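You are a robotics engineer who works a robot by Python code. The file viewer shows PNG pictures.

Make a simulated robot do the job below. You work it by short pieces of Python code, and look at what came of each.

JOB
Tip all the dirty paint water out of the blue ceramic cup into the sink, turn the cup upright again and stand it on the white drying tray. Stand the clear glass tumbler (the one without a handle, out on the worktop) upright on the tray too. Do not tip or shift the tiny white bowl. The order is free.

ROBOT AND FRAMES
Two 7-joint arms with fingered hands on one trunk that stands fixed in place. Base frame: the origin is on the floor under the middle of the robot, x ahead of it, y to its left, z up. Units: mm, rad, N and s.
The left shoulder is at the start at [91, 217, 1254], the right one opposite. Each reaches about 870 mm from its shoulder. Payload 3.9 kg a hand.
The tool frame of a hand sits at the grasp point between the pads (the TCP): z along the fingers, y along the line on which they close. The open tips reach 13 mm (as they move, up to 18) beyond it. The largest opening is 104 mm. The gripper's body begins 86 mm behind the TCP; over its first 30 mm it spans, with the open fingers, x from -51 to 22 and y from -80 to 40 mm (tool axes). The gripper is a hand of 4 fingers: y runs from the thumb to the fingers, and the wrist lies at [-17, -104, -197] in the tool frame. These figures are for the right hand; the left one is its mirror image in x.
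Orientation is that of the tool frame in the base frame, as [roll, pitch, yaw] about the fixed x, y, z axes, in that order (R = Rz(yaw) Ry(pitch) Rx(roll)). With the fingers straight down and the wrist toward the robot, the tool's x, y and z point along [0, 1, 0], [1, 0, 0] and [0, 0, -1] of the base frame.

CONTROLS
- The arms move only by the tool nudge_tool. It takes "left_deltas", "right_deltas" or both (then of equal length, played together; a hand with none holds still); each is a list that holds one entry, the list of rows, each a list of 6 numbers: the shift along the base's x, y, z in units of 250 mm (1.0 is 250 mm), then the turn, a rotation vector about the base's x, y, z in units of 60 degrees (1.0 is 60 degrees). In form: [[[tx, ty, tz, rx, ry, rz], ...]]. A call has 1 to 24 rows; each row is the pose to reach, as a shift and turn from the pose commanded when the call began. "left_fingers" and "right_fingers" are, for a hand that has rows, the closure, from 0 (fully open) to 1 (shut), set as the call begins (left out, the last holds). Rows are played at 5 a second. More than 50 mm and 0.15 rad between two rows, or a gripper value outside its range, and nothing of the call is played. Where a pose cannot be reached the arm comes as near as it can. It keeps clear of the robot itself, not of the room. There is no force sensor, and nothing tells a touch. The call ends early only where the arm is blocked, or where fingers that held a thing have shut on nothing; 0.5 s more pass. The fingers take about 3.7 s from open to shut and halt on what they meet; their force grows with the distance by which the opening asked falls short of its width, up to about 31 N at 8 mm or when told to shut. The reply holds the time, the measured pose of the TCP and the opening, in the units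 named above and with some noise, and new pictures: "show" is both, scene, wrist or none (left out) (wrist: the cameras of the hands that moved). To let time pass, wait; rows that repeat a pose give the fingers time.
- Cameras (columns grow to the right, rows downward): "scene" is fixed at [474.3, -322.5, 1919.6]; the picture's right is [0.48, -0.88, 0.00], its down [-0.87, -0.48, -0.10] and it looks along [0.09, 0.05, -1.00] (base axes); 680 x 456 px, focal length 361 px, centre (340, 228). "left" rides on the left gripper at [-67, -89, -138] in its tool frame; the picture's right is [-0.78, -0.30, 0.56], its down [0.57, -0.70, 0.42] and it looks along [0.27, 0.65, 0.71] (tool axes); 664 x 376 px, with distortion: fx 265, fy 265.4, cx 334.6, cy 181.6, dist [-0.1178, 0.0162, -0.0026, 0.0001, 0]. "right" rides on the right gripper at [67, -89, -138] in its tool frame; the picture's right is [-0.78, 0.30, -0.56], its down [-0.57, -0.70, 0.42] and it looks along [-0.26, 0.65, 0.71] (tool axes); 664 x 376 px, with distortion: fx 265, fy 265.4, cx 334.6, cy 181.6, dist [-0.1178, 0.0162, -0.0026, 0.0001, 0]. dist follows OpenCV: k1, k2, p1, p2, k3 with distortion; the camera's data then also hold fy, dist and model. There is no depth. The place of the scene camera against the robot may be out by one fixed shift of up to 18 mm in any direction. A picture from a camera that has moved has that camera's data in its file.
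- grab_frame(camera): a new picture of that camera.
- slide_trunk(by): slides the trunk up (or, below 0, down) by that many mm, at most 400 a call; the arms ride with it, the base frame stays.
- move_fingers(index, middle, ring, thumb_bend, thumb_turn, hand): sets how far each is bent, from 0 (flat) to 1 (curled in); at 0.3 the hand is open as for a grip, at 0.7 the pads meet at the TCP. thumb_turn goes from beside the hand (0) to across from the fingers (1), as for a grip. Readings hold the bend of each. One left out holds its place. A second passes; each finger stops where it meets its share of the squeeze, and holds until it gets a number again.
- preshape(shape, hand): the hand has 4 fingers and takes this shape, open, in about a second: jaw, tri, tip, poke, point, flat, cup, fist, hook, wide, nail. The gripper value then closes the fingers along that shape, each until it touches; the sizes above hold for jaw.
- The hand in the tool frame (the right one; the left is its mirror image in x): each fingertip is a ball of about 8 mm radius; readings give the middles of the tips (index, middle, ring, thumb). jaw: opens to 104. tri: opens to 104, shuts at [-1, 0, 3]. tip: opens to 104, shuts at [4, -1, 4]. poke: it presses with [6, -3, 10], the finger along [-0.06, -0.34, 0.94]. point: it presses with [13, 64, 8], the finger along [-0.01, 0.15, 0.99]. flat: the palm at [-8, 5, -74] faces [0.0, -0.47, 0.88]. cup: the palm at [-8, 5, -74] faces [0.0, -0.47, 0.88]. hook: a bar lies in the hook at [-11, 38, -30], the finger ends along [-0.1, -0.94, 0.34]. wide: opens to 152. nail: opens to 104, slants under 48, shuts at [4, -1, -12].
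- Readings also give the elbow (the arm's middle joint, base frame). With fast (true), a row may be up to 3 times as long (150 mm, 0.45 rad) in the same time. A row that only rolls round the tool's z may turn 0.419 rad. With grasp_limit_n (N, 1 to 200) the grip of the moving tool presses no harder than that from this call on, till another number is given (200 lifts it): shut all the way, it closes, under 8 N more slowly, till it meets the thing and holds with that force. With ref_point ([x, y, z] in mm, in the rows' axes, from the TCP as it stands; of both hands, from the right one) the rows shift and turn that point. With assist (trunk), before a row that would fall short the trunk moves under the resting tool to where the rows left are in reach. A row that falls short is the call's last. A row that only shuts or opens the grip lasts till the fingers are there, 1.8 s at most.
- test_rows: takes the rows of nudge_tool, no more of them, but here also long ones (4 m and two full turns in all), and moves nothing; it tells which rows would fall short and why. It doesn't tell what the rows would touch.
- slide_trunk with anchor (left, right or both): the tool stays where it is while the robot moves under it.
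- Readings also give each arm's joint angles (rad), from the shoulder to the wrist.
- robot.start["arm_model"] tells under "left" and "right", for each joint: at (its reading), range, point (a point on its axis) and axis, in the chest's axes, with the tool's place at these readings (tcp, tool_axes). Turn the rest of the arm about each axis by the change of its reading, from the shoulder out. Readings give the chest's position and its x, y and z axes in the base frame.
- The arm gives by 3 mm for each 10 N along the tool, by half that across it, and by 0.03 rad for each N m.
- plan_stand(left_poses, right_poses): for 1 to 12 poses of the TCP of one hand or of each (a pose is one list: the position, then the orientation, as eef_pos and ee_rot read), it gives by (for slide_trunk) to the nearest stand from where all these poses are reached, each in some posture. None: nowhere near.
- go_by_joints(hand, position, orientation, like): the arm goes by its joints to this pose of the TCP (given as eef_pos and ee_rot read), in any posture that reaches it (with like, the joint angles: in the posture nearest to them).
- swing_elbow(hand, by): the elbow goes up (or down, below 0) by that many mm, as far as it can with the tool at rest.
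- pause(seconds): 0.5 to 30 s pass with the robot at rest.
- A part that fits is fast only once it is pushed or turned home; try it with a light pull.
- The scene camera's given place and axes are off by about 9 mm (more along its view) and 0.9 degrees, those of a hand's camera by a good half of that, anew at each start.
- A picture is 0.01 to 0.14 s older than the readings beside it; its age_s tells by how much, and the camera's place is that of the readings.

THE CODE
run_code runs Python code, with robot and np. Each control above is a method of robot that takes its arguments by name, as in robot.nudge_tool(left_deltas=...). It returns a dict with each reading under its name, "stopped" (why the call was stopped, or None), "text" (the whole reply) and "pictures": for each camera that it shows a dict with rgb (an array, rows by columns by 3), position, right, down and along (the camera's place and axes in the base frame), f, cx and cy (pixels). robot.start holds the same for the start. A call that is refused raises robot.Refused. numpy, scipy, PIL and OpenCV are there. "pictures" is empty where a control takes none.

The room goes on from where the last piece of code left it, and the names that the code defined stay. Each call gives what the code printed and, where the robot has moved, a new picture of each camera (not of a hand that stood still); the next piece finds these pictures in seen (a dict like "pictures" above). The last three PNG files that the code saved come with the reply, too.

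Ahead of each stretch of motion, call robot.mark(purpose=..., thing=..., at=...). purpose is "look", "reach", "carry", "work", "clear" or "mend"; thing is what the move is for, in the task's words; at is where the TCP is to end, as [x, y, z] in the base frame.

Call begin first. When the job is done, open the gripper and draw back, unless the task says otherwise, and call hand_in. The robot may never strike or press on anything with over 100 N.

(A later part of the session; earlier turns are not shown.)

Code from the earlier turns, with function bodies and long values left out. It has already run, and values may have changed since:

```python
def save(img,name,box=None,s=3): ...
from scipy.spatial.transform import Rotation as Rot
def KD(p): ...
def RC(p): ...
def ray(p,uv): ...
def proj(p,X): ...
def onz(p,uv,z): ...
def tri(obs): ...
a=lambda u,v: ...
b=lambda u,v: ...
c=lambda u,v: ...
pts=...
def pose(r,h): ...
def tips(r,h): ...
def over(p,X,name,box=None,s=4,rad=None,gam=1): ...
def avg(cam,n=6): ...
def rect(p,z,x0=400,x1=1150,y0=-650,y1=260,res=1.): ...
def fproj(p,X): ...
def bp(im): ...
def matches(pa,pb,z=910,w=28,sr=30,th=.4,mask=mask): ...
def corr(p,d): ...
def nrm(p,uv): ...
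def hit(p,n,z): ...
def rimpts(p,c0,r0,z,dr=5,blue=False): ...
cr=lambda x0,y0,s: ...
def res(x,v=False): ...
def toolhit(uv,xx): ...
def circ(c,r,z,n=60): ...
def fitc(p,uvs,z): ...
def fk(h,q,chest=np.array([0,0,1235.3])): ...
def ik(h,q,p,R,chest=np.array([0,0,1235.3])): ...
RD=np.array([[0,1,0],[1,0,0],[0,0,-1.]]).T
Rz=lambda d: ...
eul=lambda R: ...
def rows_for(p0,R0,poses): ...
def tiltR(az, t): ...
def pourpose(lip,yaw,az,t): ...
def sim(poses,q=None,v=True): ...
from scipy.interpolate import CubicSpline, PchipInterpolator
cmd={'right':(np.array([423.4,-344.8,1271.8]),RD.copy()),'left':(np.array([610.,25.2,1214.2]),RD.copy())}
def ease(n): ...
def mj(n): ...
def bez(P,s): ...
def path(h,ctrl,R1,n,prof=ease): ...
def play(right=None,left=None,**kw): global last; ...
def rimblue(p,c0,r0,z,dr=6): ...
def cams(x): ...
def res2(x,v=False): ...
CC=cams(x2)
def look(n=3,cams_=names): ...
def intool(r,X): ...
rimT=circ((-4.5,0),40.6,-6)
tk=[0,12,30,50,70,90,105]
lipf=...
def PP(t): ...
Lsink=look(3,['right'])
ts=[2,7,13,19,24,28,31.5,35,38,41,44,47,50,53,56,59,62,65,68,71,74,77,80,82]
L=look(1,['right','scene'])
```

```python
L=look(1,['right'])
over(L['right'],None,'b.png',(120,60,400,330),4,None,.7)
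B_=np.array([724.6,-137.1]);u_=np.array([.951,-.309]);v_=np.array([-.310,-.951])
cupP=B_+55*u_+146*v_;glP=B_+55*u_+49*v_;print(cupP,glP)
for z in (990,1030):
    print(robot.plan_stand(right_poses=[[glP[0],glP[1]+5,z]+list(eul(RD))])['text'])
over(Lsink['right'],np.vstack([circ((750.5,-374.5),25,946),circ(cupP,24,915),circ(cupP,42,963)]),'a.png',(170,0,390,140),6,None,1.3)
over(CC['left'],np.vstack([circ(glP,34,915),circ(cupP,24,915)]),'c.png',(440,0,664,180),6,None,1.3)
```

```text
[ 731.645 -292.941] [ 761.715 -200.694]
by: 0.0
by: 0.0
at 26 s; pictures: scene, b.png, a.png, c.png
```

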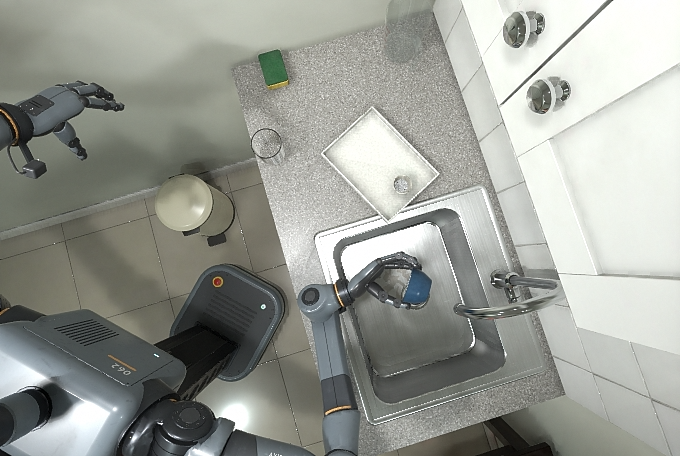

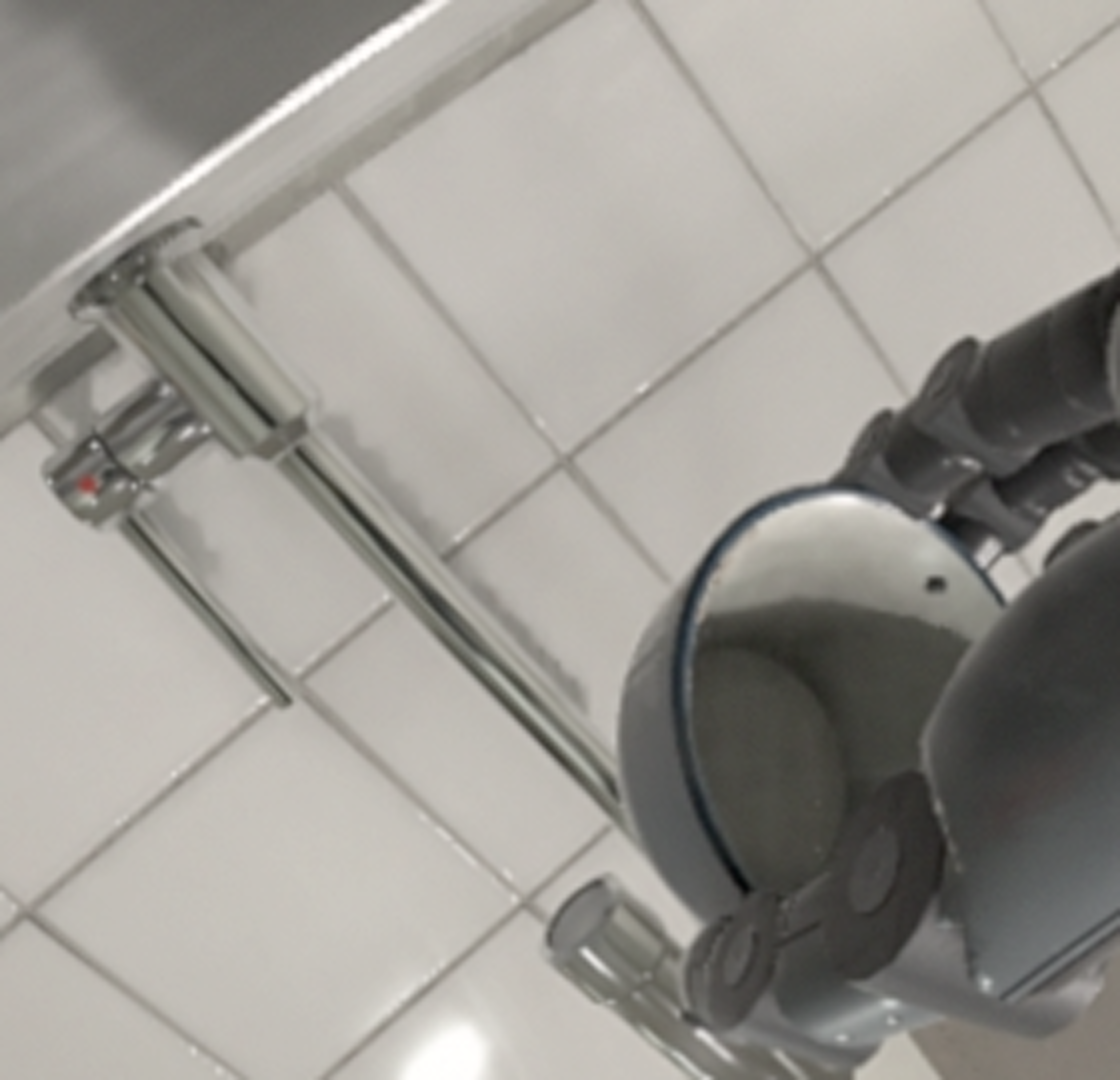

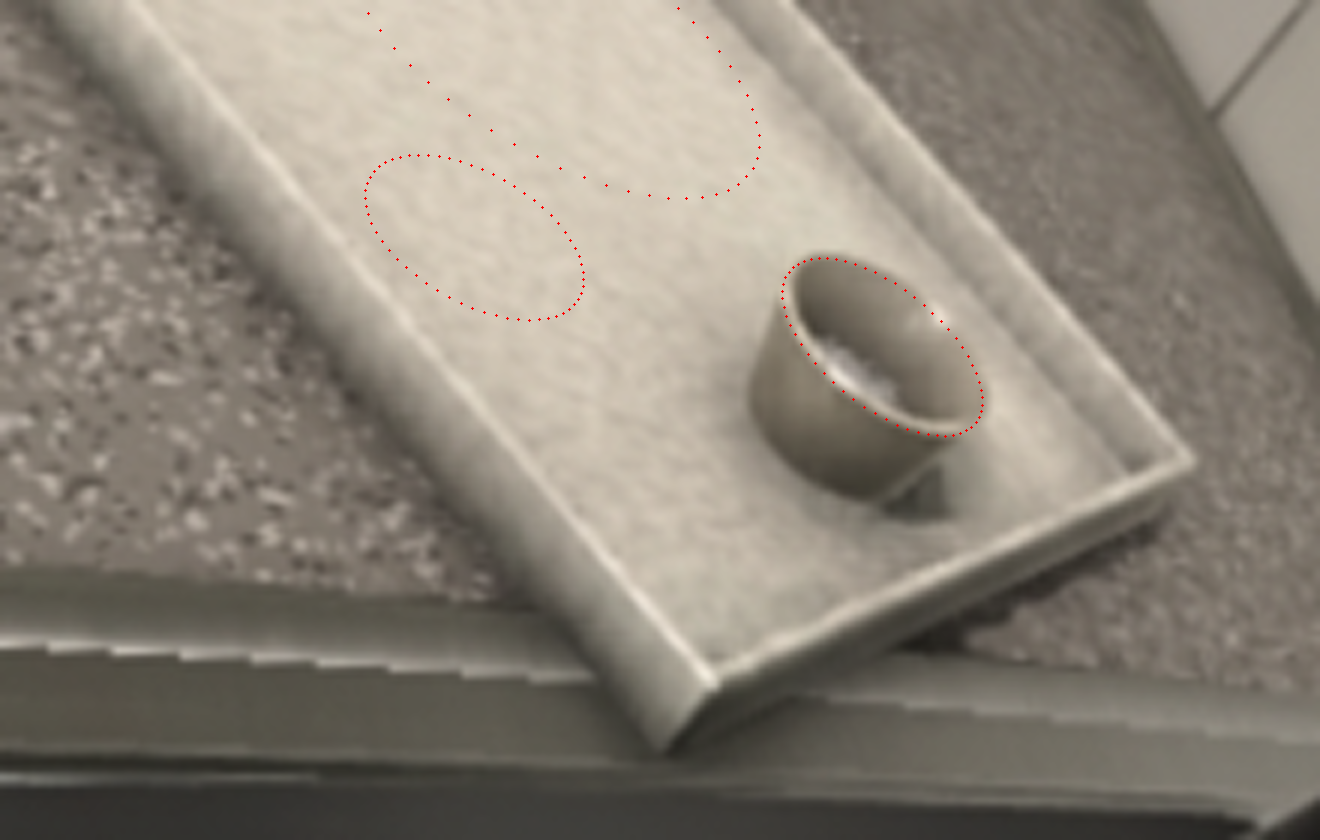

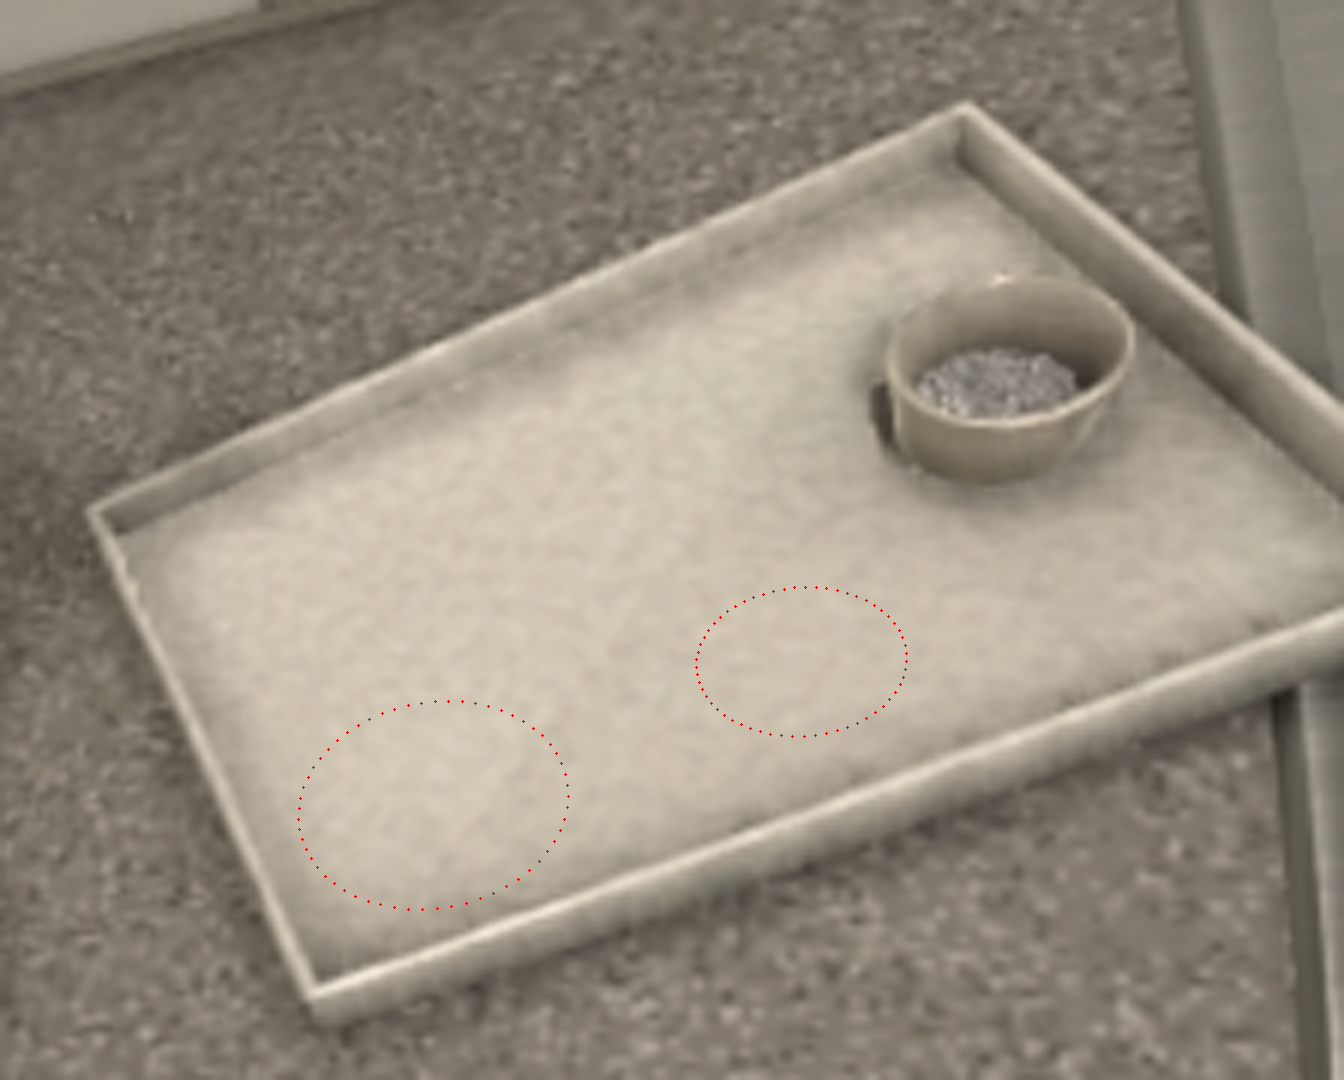

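```python
ra=cr(170,0,6);lc=cr(440,0,6);l1=cr(460,0,7);r1=cr(0,0,2)
print('D',tri([(Lsink['right'],ra(713,691)),(CC['scene'],pts['trayD'][0]),(CC['right'],pts['trayD'][2]),(CC['right1'],r1(909,629))]))
print('C',tri([(Lsink['right'],ra(1196,461)),(CC['scene'],pts['trayC'][0]),(CC['left'],lc(968,101))]))
print('B',tri([(CC['left1'],l1(543,418)),(CC['scene'],pts['trayB'][0]),(CC['left'],lc(311,1000)),(CC['right1'],r1(649,328))]))
print('A',tri([(CC['left1'],l1(236,58)),(CC['scene'],pts['trayA'][0]),(CC['left'],lc(86,511)),(CC['right1'],r1(776,232))]))
def vert(p,uv,xy):
    o,d=ray(p,uv);t=((np.array(xy)-o[:2])@d[:2])/(d[:2]@d[:2]);return o+t*d
Ct=onz(CC['left'],lc(967,114),933);print('inner C',Ct,vert(CC['left'],lc(958,156),Ct[:2]))
Dt=onz(Lsink['right'],ra(713,691),933);print('outer D',Dt,vert(Lsink['right'],ra(664,752),Dt[:2]))
Bt=onz(CC['left1'],l1(543,418),930);print('outer B',Bt,vert(CC['left1'],l1(543,470),Bt[:2]))
p0=cmd['right'][0];tgt=np.array([cupP[0],cupP[1]+5.5,990])
ctrl=[p0,(520,-440,1075),(600,-290,1040),(725,-285,1030),tgt]
ps=[]
n=24
for i,s in enumerate(ease(n)):
    tt=min(1,(i+1)/21);t=105*(.5+.5*np.cos(np.pi*tt))
    ps.append((bez(ctrl,s),PP(t)[1]))
q=np.array(last['right_joint angles']);pp,Rp=cmd['right']
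for p_,R_ in ps:
    q,e=ik('right',q,p_,R_);_,_,Pp,Ax=fk('right',q);fe=Pp[4]+Ax[4]*((Pp[5]-Pp[4])@Ax[4])
    print(p_.round(),q.round(2),round(e,1),'fe',fe.round(),'cam',(p_+R_@[67,-89,-138]).round(),np.linalg.norm(p_-pp).round(),Rot.from_matrix(R_@Rp.T).magnitude().round(3));pp,Rp=p_,R_
print(robot.test_rows(right_deltas=rows_for(*cmd['right'],ps))['text'])
```

```text
D (array([ 641.608, -389.99 ,  934.92 ]), array([1.112, 1.099, 1.917, 0.947]))
C (array([ 829.578, -451.099,  935.123]), array([0.239, 0.153, 0.36 ]))
B (array([ 725.818, -136.542,  930.375]), array([1.018, 0.98 , 0.213, 1.601]))
A (array([ 911.485, -197.543,  933.092]), array([1.097, 1.057, 1.596, 1.912]))
inner C [ 827.281 -448.654  933.   ] [ 827.631 -448.397  918.812]
outer D [ 643.848 -391.045  933.   ] [ 643.827 -390.312  913.634]
outer B [ 727.073 -137.904  930.   ] [ 727.272 -137.685  911.862]
Traceback (most recent call last):
  File "code21", line 22, in <module>
    print(p_.round(),q.round(2),round(e,1),'fe',fe.round(),'cam',(p_+R_@[67,-89,-138]).round(),np.linalg.norm(p_-pp).round(),Rot.from_matrix(R_@Rp.T).magnitude().round(3));pp,Rp=p_,R_
                                                                                                                             ^^^^^^^^^^^^^^^^^^^^^^^^^^^^^^^^^^^^^^^^^^
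AttributeError: 'float' object has no attribute 'round'
at 26 s; pictures: none, as the robot has not moved
```

```python
tgt=np.array([cupP[0],cupP[1]+5.5,980])
ctrl=[p0,(520,-440,1075),(600,-290,1040),(728,-285,1035),tgt]
ps=[]
for i,s in enumerate(ease(n)):
    tt=min(1,(i+1)/21);t=105*(.5+.5*np.cos(np.pi*tt))
    ps.append((bez(ctrl,s),PP(t)[1]))
q=np.array(last['right_joint angles']);pp,Rp=cmd['right']
for p_,R_ in ps:
    q,e=ik('right',q,p_,R_);_,_,Pp,Ax=fk('right',q);fe=Pp[4]+Ax[4]*((Pp[5]-Pp[4])@Ax[4])
    print(p_.round(),q.round(2),round(e,1),'fe',fe.round(),'cam',(p_+R_@[67,-89,-138]).round(),np.linalg.norm(p_-pp).round(),round(Rot.from_matrix(R_@Rp.T).magnitude(),3));pp,Rp=p_,R_
print(robot.test_rows(right_deltas=rows_for(*cmd['right'],ps))['text'])
```

```text
[ 515. -491. 1080.] [ 0.32  1.54 -1.01  2.05 -0.56 -1.52  0.35] 0.0 fe [ 356. -348. 1011.] cam [ 394. -393.  994.] 1.0 0.01
[ 515. -488. 1080.] [ 0.33  1.53 -1.    2.07 -0.53 -1.52  0.34] 0.0 fe [ 357. -342. 1016.] cam [ 395. -387.  997.] 3.0 0.031
[ 516. -483. 1079.] [ 0.33  1.53 -0.98  2.09 -0.48 -1.53  0.34] 0.0 fe [ 359. -333. 1024.] cam [ 396. -377. 1003.] 5.0 0.051
[ 518. -475. 1078.] [ 0.35  1.52 -0.96  2.12 -0.41 -1.54  0.33] 0.0 fe [ 363. -320. 1035.] cam [ 399. -363. 1010.] 8.0 0.07
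[ 521. -465. 1077.] [ 0.37  1.49 -0.93  2.15 -0.32 -1.55  0.32] 0.0 fe [ 369. -303. 1049.] cam [ 403. -346. 1020.] 11.0 0.087
[ 527. -452. 1074.] [ 0.4   1.45 -0.89  2.16 -0.22 -1.57  0.31] 0.0 fe [ 377. -285. 1065.] cam [ 410. -325. 1032.] 15.0 0.102
[ 535. -435. 1071.] [ 0.43  1.4  -0.86  2.17 -0.11 -1.59  0.3 ] 0.0 fe [ 389. -265. 1083.] cam [ 420. -302. 1045.] 18.0 0.115
[ 546. -417. 1067.] [ 0.48  1.32 -0.82  2.16 -0.01 -1.62  0.3 ] 0.0 fe [ 405. -246. 1102.] cam [ 434. -279. 1059.] 22.0 0.126
[ 559. -397. 1063.] [ 0.53  1.24 -0.78  2.12  0.1  -1.64  0.31] 0.0 fe [ 423. -229. 1121.] cam [ 451. -257. 1074.] 25.0 0.133
[ 576. -376. 1058.] [ 0.58  1.16 -0.74  2.07  0.2  -1.65  0.33] 0.0 fe [ 443. -215. 1139.] cam [ 472. -236. 1089.] 27.0 0.138
[ 595. -357. 1052.] [ 0.62  1.08 -0.71  2.    0.28 -1.64  0.35] 0.0 fe [ 465. -206. 1156.] cam [ 494. -220. 1103.] 28.0 0.139
[ 615. -339. 1046.] [ 0.66  1.01 -0.67  1.92  0.36 -1.62  0.38] 0.0 fe [ 488. -202. 1170.] cam [ 518. -207. 1115.] 28.0 0.138
[ 636. -323. 1040.] [ 0.7   0.94 -0.64  1.83  0.42 -1.58  0.41] 0.0 fe [ 511. -201. 1180.] cam [ 542. -200. 1126.] 27.0 0.133
[ 656. -311. 1034.] [ 0.72  0.89 -0.6   1.75  0.48 -1.53  0.44] 0.0 fe [ 532. -205. 1187.] cam [ 565. -196. 1134.] 25.0 0.126
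[ 675. -301. 1027.] [ 0.75  0.84 -0.57  1.66  0.53 -1.47  0.45] 0.0 fe [ 551. -212. 1190.] cam [ 585. -197. 1139.] 22.0 0.115
[ 692. -295. 1021.] [ 0.76  0.8  -0.54  1.58  0.57 -1.42  0.47] 0.0 fe [ 567. -220. 1190.] cam [ 603. -200. 1142.] 19.0 0.102
[ 705. -291. 1014.] [ 0.77  0.77 -0.52  1.52  0.61 -1.36  0.47] 0.0 fe [ 580. -229. 1188.] cam [ 617. -205. 1141.] 16.0 0.087
[ 716. -289. 1007.] [ 0.77  0.75 -0.5   1.46  0.64 -1.31  0.47] 0.0 fe [ 590. -237. 1184.] cam [ 627. -211. 1139.] 13.0 0.07
[ 723. -287. 1000.] [ 0.77  0.74 -0.48  1.42  0.66 -1.27  0.47] 0.0 fe [ 597. -243. 1179.] cam [ 634. -216. 1136.] 10.0 0.051
[ 728. -287.  993.] [ 0.77  0.72 -0.48  1.4   0.67 -1.24  0.47] 0.0 fe [ 601. -247. 1173.] cam [ 639. -219. 1131.] 8.0 0.031
[ 730. -287.  988.] [ 0.77  0.72 -0.48  1.38  0.67 -1.22  0.47] 0.0 fe [ 603. -249. 1168.] cam [ 641. -220. 1126.] 6.0 0.01
[ 731. -287.  984.] [ 0.77  0.71 -0.48  1.37  0.67 -1.21  0.46] 0.0 fe [ 605. -249. 1164.] cam [ 642. -220. 1122.] 4.0 0.0
[ 732. -287.  981.] [ 0.77  0.71 -0.48  1.36  0.67 -1.21  0.46] 0.0 fe [ 605. -249. 1161.] cam [ 643. -220. 1119.] 3.0 0.0
[ 732. -287.  980.] [ 0.77  0.71 -0.48  1.36  0.67 -1.21  0.46] 0.0 fe [ 605. -249. 1160.] cam [ 643. -220. 1118.] 1.0 0.0
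every row is in reach
right fingertips at the last pose, as now bent (base frame): [[775.0, -277.0, 974.0], [776.0, -299.0, 976.0], [773.0, -321.0, 980.0], [687.0, -288.0, 977.0]]
at 26 s; pictures: scene
```

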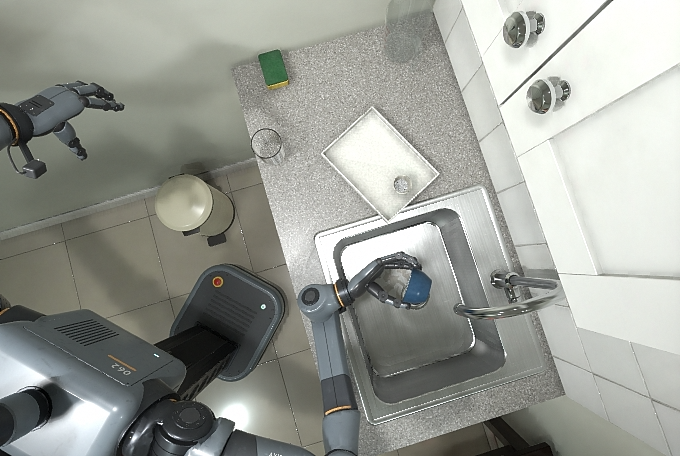

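```python
robot.mark(purpose='carry',thing='blue ceramic cup',at=[732,-287,959])
play(right=ps)
L=look()
over(L['left'],intool(last,rimT),'a.png',(520,0,664,90),9,None,1)
over(L['right'],intool(last,rimT),'b.png',(160,60,460,370),4,None,.8)
```

```text
stopped: None
clock: 30.9
right_eef_pos: [732.7, -287.5, 980.0]
right_ee_rot: [-3.141, 0.003, 1.568]
right_gripper_width: 78.8
right_shape: jaw
right_bend: [0.42, 0.42, 0.44, 0.4, 0.99]
right_fingertips: [[11.3, 42.5, 6.1], [-10.4, 44.2, 4.4], [-33.6, 41.1, 0.3], [-0.7, -45.8, 3.2]]
right_joint angles: [0.766, 0.71, -0.49, 1.363, 0.663, -1.206, 0.469]
right_elbow: [287.9, -373.2, 1103.4]
right joints allow a turn about the tool's z of: [1.571, -1.047]
trunk travel left (down, up): [-688.0, 252.0]
chest position: [-0.2, 0.6, 1235.9]
chest axes: [[1.0, 0.0, -0.0004], [0.0, 1.0, 0.0], [0.0004, 0.0, 1.0]]
at 31 s; pictures: scene, right, a.png, b.png
```

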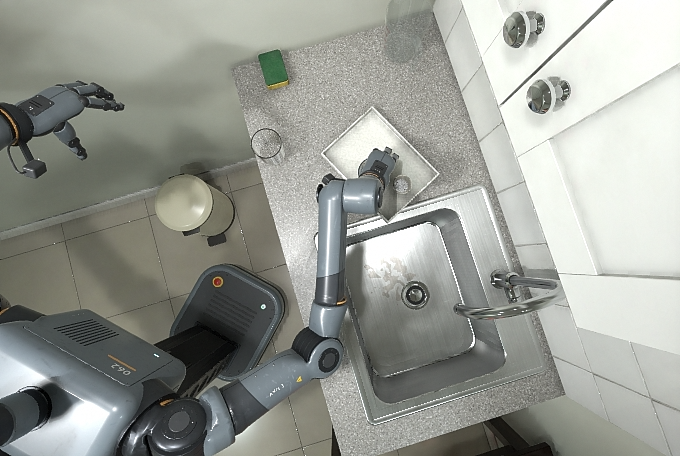

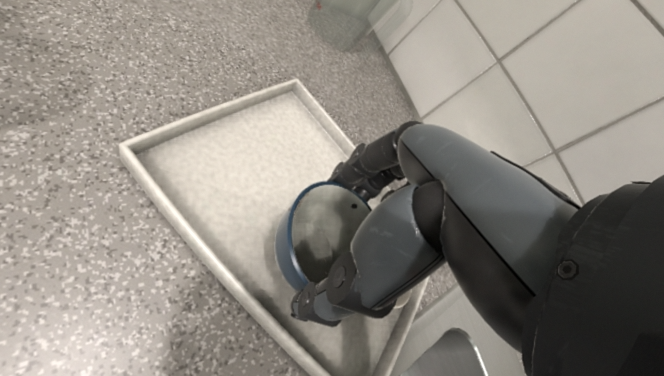

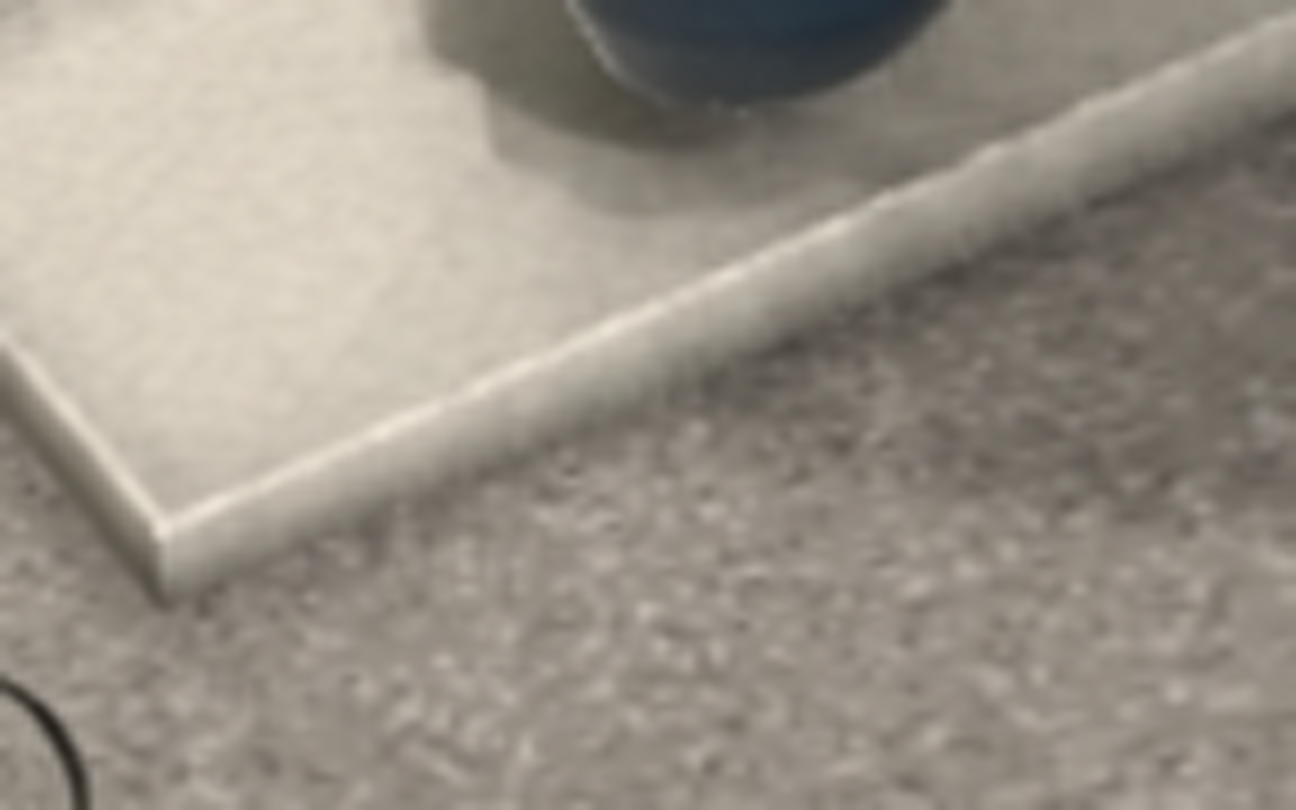

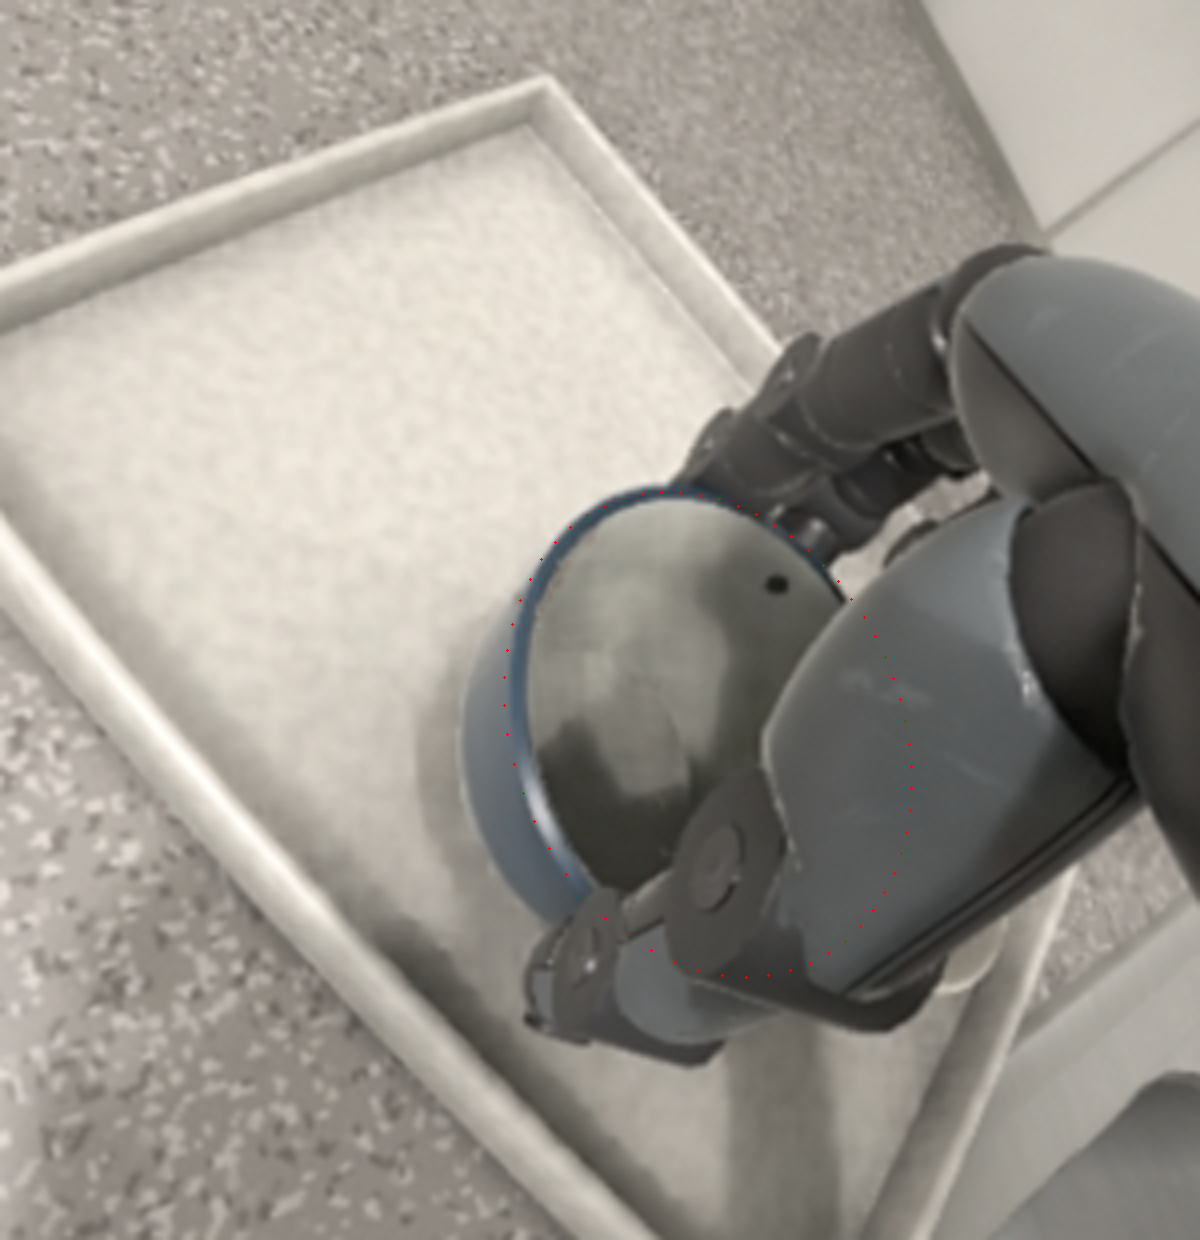

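```python
rb=cr(160,60,4)
At=onz(L['right'],rb(545,85),932.5);print(At,vert(L['right'],rb(531,122),At[:2]))
Lpre=L
play(right=path('right',[(731,-287.3,958)],RD,6))
L=look()
over(L['left'],intool(last,rimT),'a.png',(520,0,664,90),9,None,1)
over(L['right'],intool(last,rimT),'b.png',(160,60,460,370),4,None,.8)
```

```text
[ 908.095 -198.885  932.5  ] [ 908.281 -201.508  918.759]
stopped: None
clock: 32.6
right_eef_pos: [731.8, -287.6, 959.1]
right_ee_rot: [3.141, 0.005, 1.568]
right_gripper_width: 78.4
right_shape: jaw
right_bend: [0.42, 0.42, 0.44, 0.4, 0.99]
right_fingertips: [[10.8, 42.6, 5.4], [-10.4, 44.2, 4.4], [-33.6, 41.1, 0.3], [-0.2, -45.7, 2.6]]
right_joint angles: [0.744, 0.696, -0.501, 1.34, 0.646, -1.166, 0.468]
right_elbow: [290.0, -371.7, 1094.9]
right joints allow a turn about the tool's z of: [1.571, -1.047]
trunk travel left (down, up): [-688.0, 252.0]
chest position: [-0.6, 0.8, 1235.9]
chest axes: [[1.0, 0.0001, 0.0], [-0.0001, 1.0, -0.0002], [0.0, 0.0002, 1.0]]
at 33 s; pictures: scene, right, a.png, b.png
```

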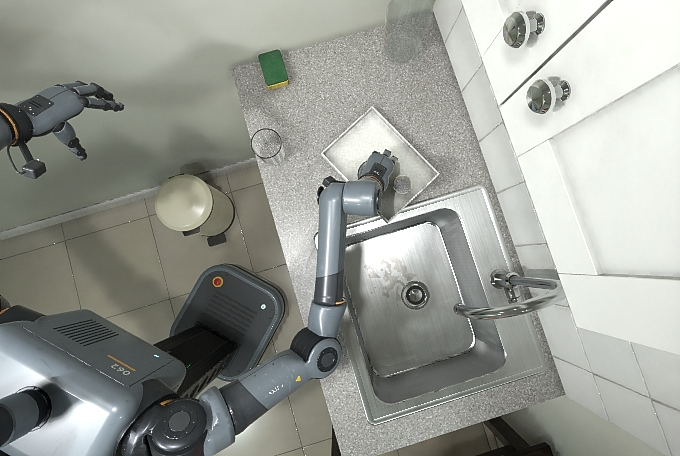

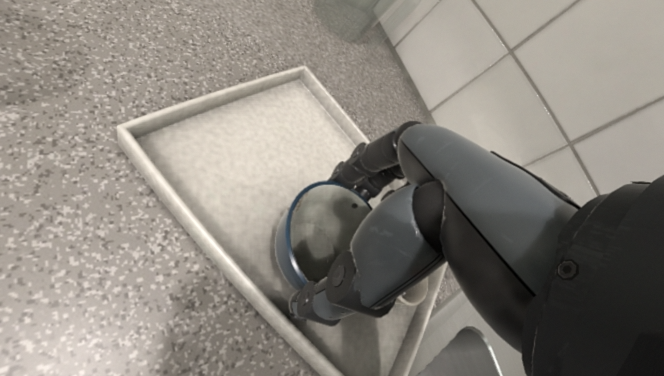

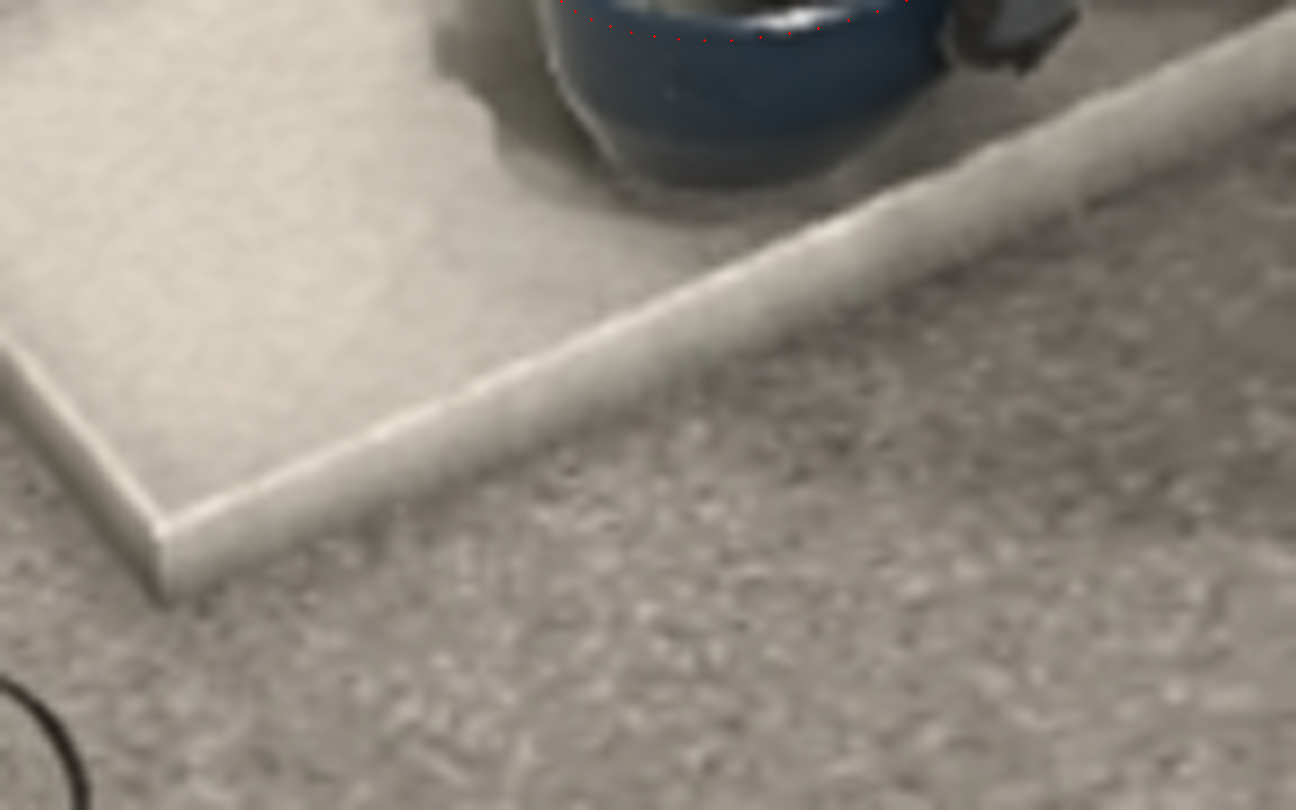

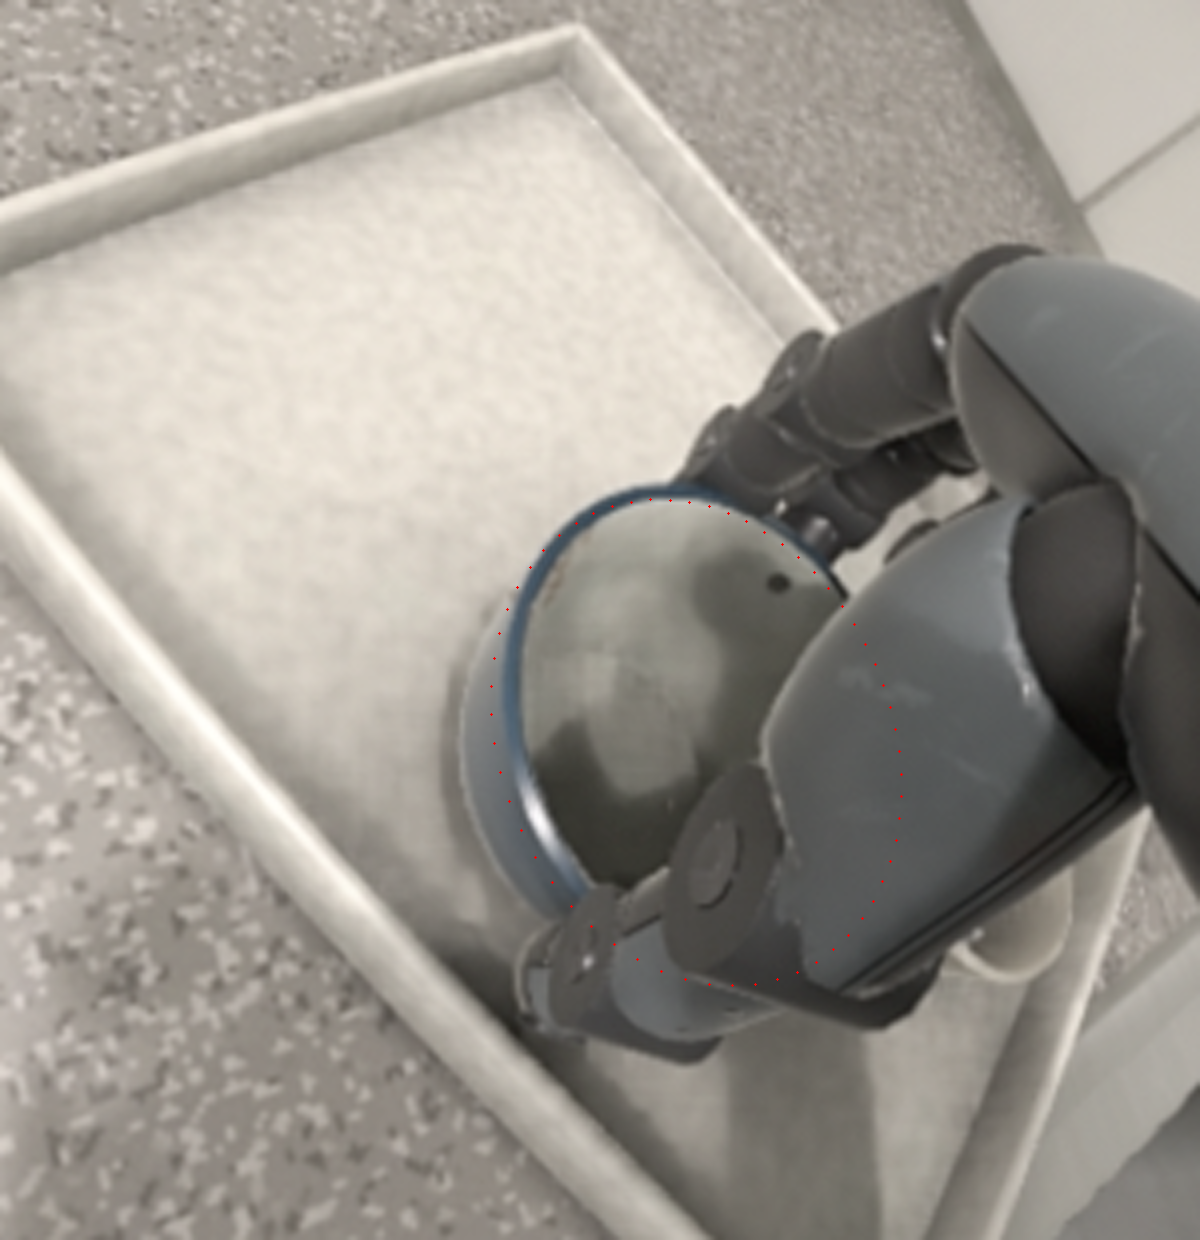

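```python
robot.mark(purpose='clear',thing='blue ceramic cup',at=[731,-287,1000])
play(right=[cmd['right']],right_fingers=0.0)
print(last['right_gripper_width'])
ps=path('right',[(731,-287,1040),(731,-287,1065),(663,-60,1065),(663,-7,1060),(663,-7,1035)],RD,15)
print(np.array([p_ for p_,_ in ps]).round())
tr=robot.test_rows(right_deltas=rows_for(*cmd['right'],ps))['text'];print(tr)
if last['right_gripper_width']>98 and tr.startswith('every'):
    robot.mark(purpose='reach',thing='clear glass tumbler',at=[663,-7,994])
    play(right=ps)
L=look()
G=circ((662.9,-11.8),38.7,1003)
over(L['left'],G,'a.png',(420,0,664,170),5,None,.8)
over(L['right'],G,'b.png',(160,60,460,370),4,None,.8)
```

```text
stopped: None
clock: 34.3
right_eef_pos: [732.0, -287.7, 958.0]
right_ee_rot: [-3.141, 0.003, 1.568]
right_gripper_width: 95.5
right_shape: jaw
right_bend: [0.33, 0.3, 0.3, 0.35, 0.98]
right_fingertips: [[11.8, 53.8, 4.4], [-11.2, 60.2, 3.6], [-34.6, 59.0, 1.9], [-0.5, -60.1, 1.6]]
right_joint angles: [0.744, 0.696, -0.503, 1.339, 0.646, -1.162, 0.468]
right_elbow: [287.8, -370.4, 1092.9]
right joints allow a turn about the tool's z of: [1.571, -1.047]
trunk travel left (down, up): [-688.0, 252.0]
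chest position: [-0.4, 0.6, 1235.9]
chest axes: [[1.0, -0.0001, -0.0002], [0.0001, 1.0, 0.0], [0.0002, 0.0, 1.0]]
95.5
[[ 731. -287.  962.]
 [ 731. -287.  973.]
 [ 731. -286.  992.]
 [ 728. -277. 1015.]
 [ 722. -255. 1034.]
 [ 713. -225. 1046.]
 [ 704. -190. 1053.]
 [ 695. -154. 1057.]
 [ 686. -119. 1058.]
 [ 678.  -86. 1058.]
 [ 671.  -57. 1056.]
 [ 667.  -33. 1053.]
 [ 664.  -15. 1047.]
 [ 663.   -8. 1039.]
 [ 663.   -7. 1035.]]
every row is in reach
right fingertips at the last pose, as now bent (base frame): [[717.0, 5.0, 1031.0], [723.0, -18.0, 1031.0], [722.0, -42.0, 1034.0], [603.0, -7.0, 1034.0]]
at 38 s; pictures: scene, right, a.png, b.png
```

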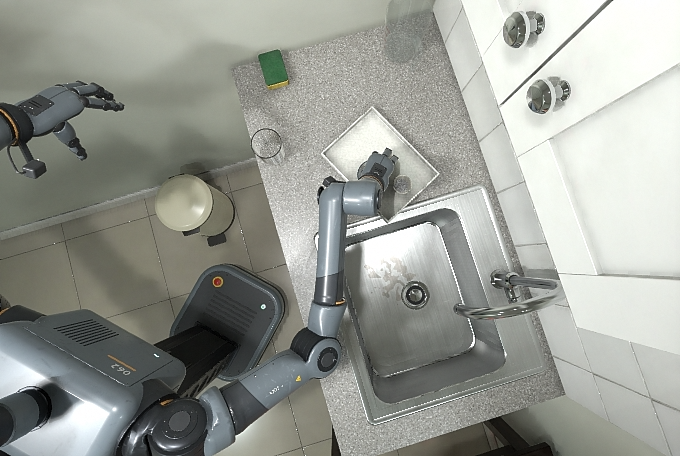

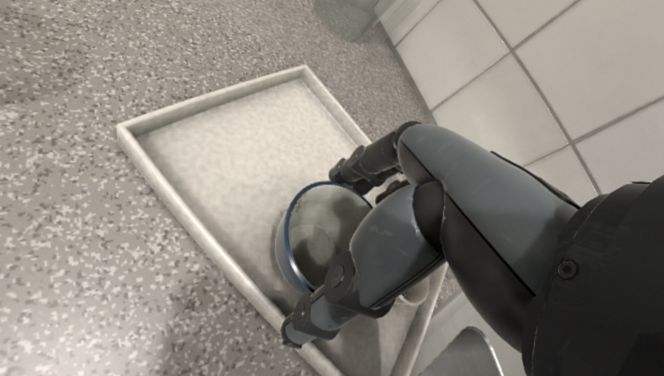

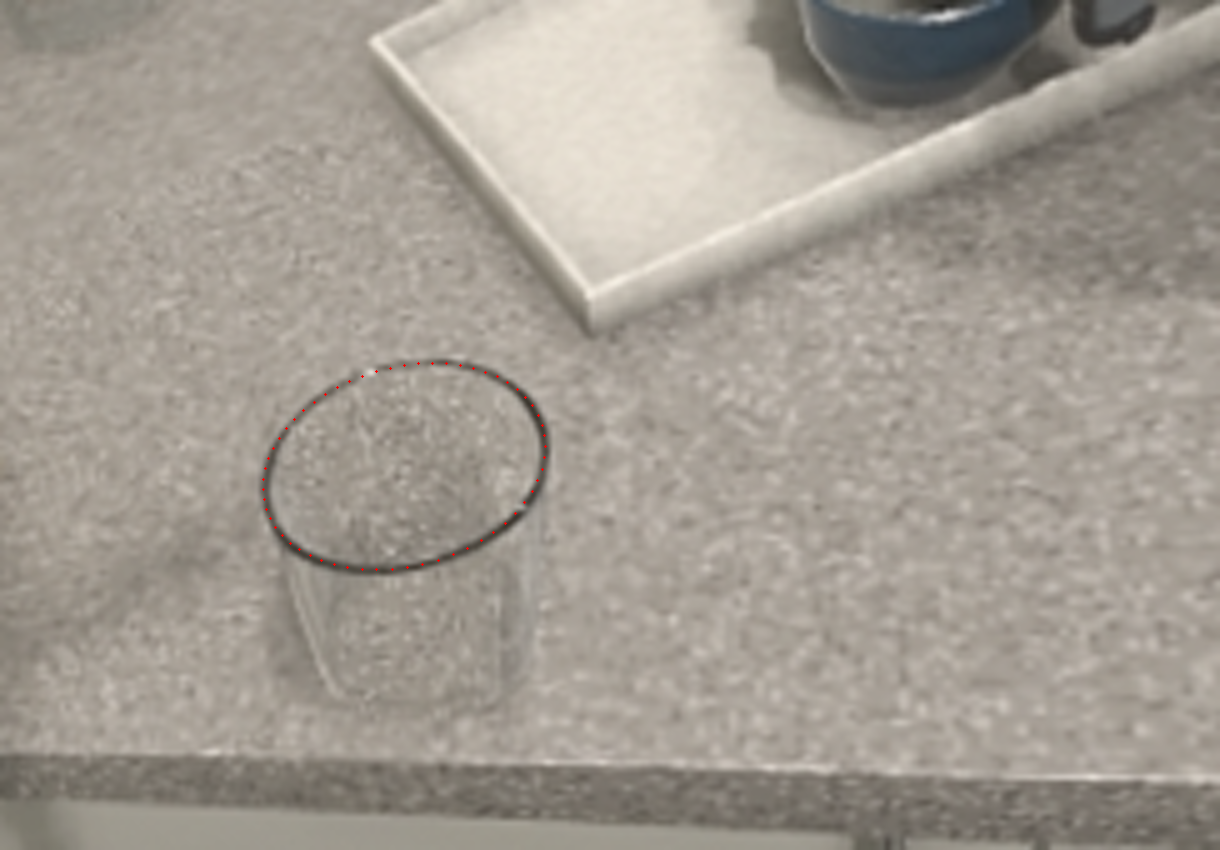

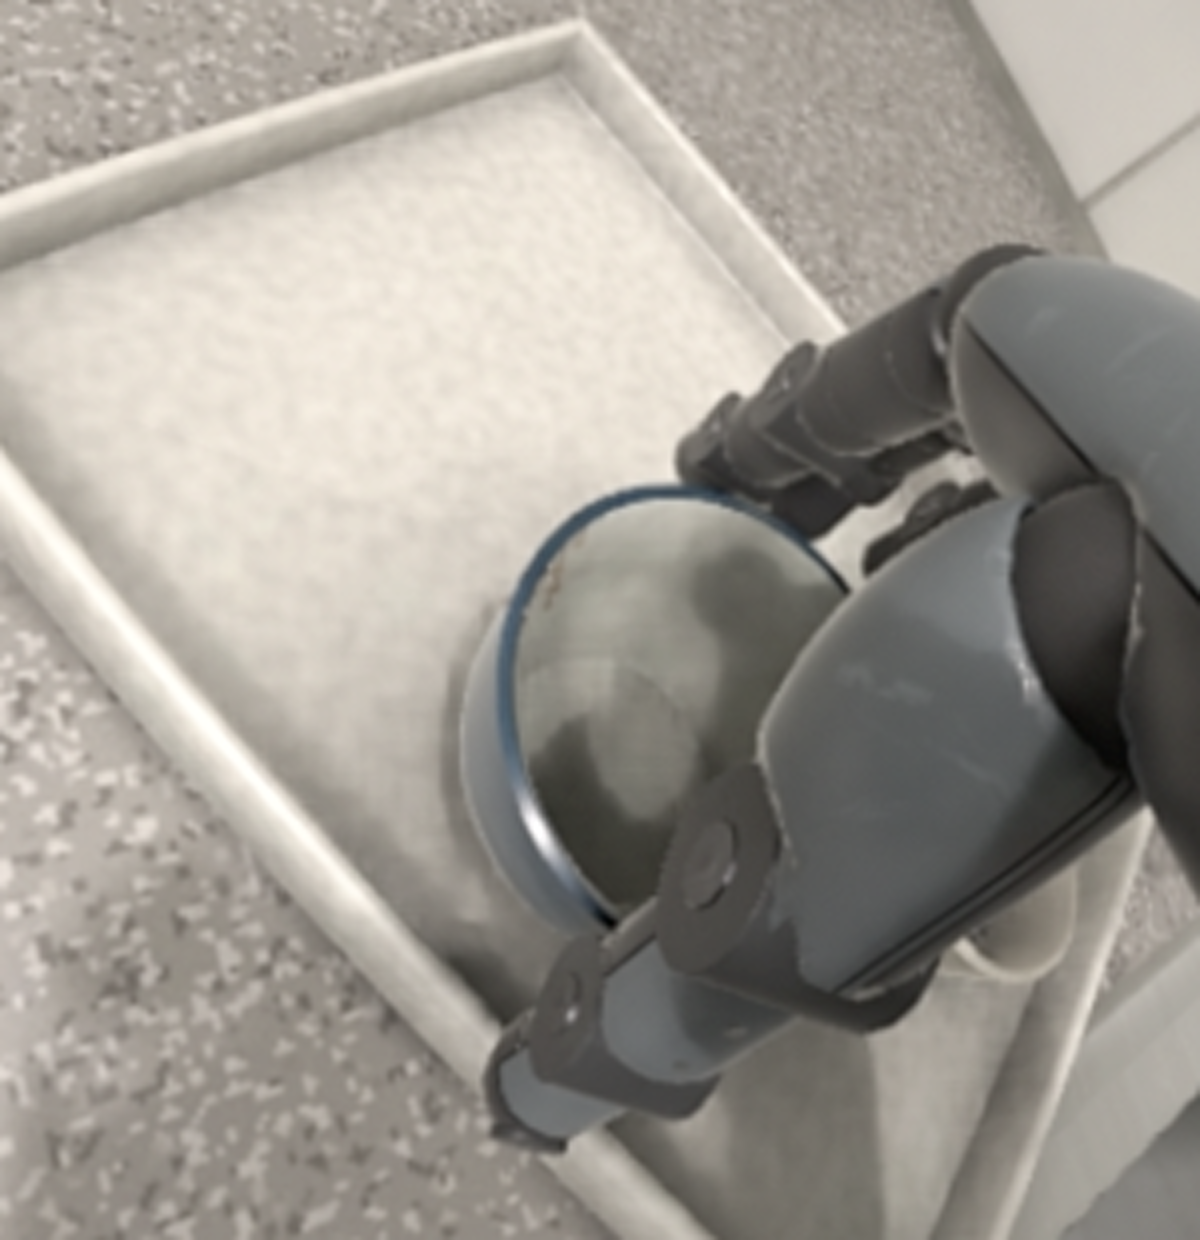

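```python
robot.mark(purpose='reach',thing='clear glass tumbler',at=[663,-7,994])
play(right=ps,right_fingers=0.0)
L=look()
over(L['left'],G,'a.png',(420,0,664,170),5,None,.8)
over(L['right'],G,'b.png',(160,60,460,370),4,None,.8)
over(L['scene'],np.vstack([circ(cupP,41,965),circ(glP,34,917),circ((750.5,-374.5),25,946)]),'c.png',(305,95,450,230),8)
```

```text
stopped: None
clock: 42.5
right_eef_pos: [661.5, -6.2, 1034.8]
right_ee_rot: [-3.141, 0.003, 1.568]
right_gripper_width: 95.4
right_shape: jaw
right_bend: [0.33, 0.3, 0.3, 0.35, 0.98]
right_fingertips: [[11.8, 53.8, 4.4], [-11.2, 60.2, 3.6], [-34.6, 59.0, 1.9], [-0.5, -60.1, 1.6]]
right_joint angles: [0.97, 0.368, -0.768, 1.56, 0.428, -1.566, 0.972]
right_elbow: [338.2, -262.6, 1105.1]
right joints allow a turn about the tool's z of: [1.047, -1.92]
trunk travel left (down, up): [-688.0, 252.0]
chest position: [0.1, 0.3, 1235.5]
chest axes: [[1.0, 0.0, -0.0002], [0.0, 1.0, -0.0001], [0.0002, 0.0001, 1.0]]
at 46 s; pictures: scene, right, a.png, b.png, c.png
```

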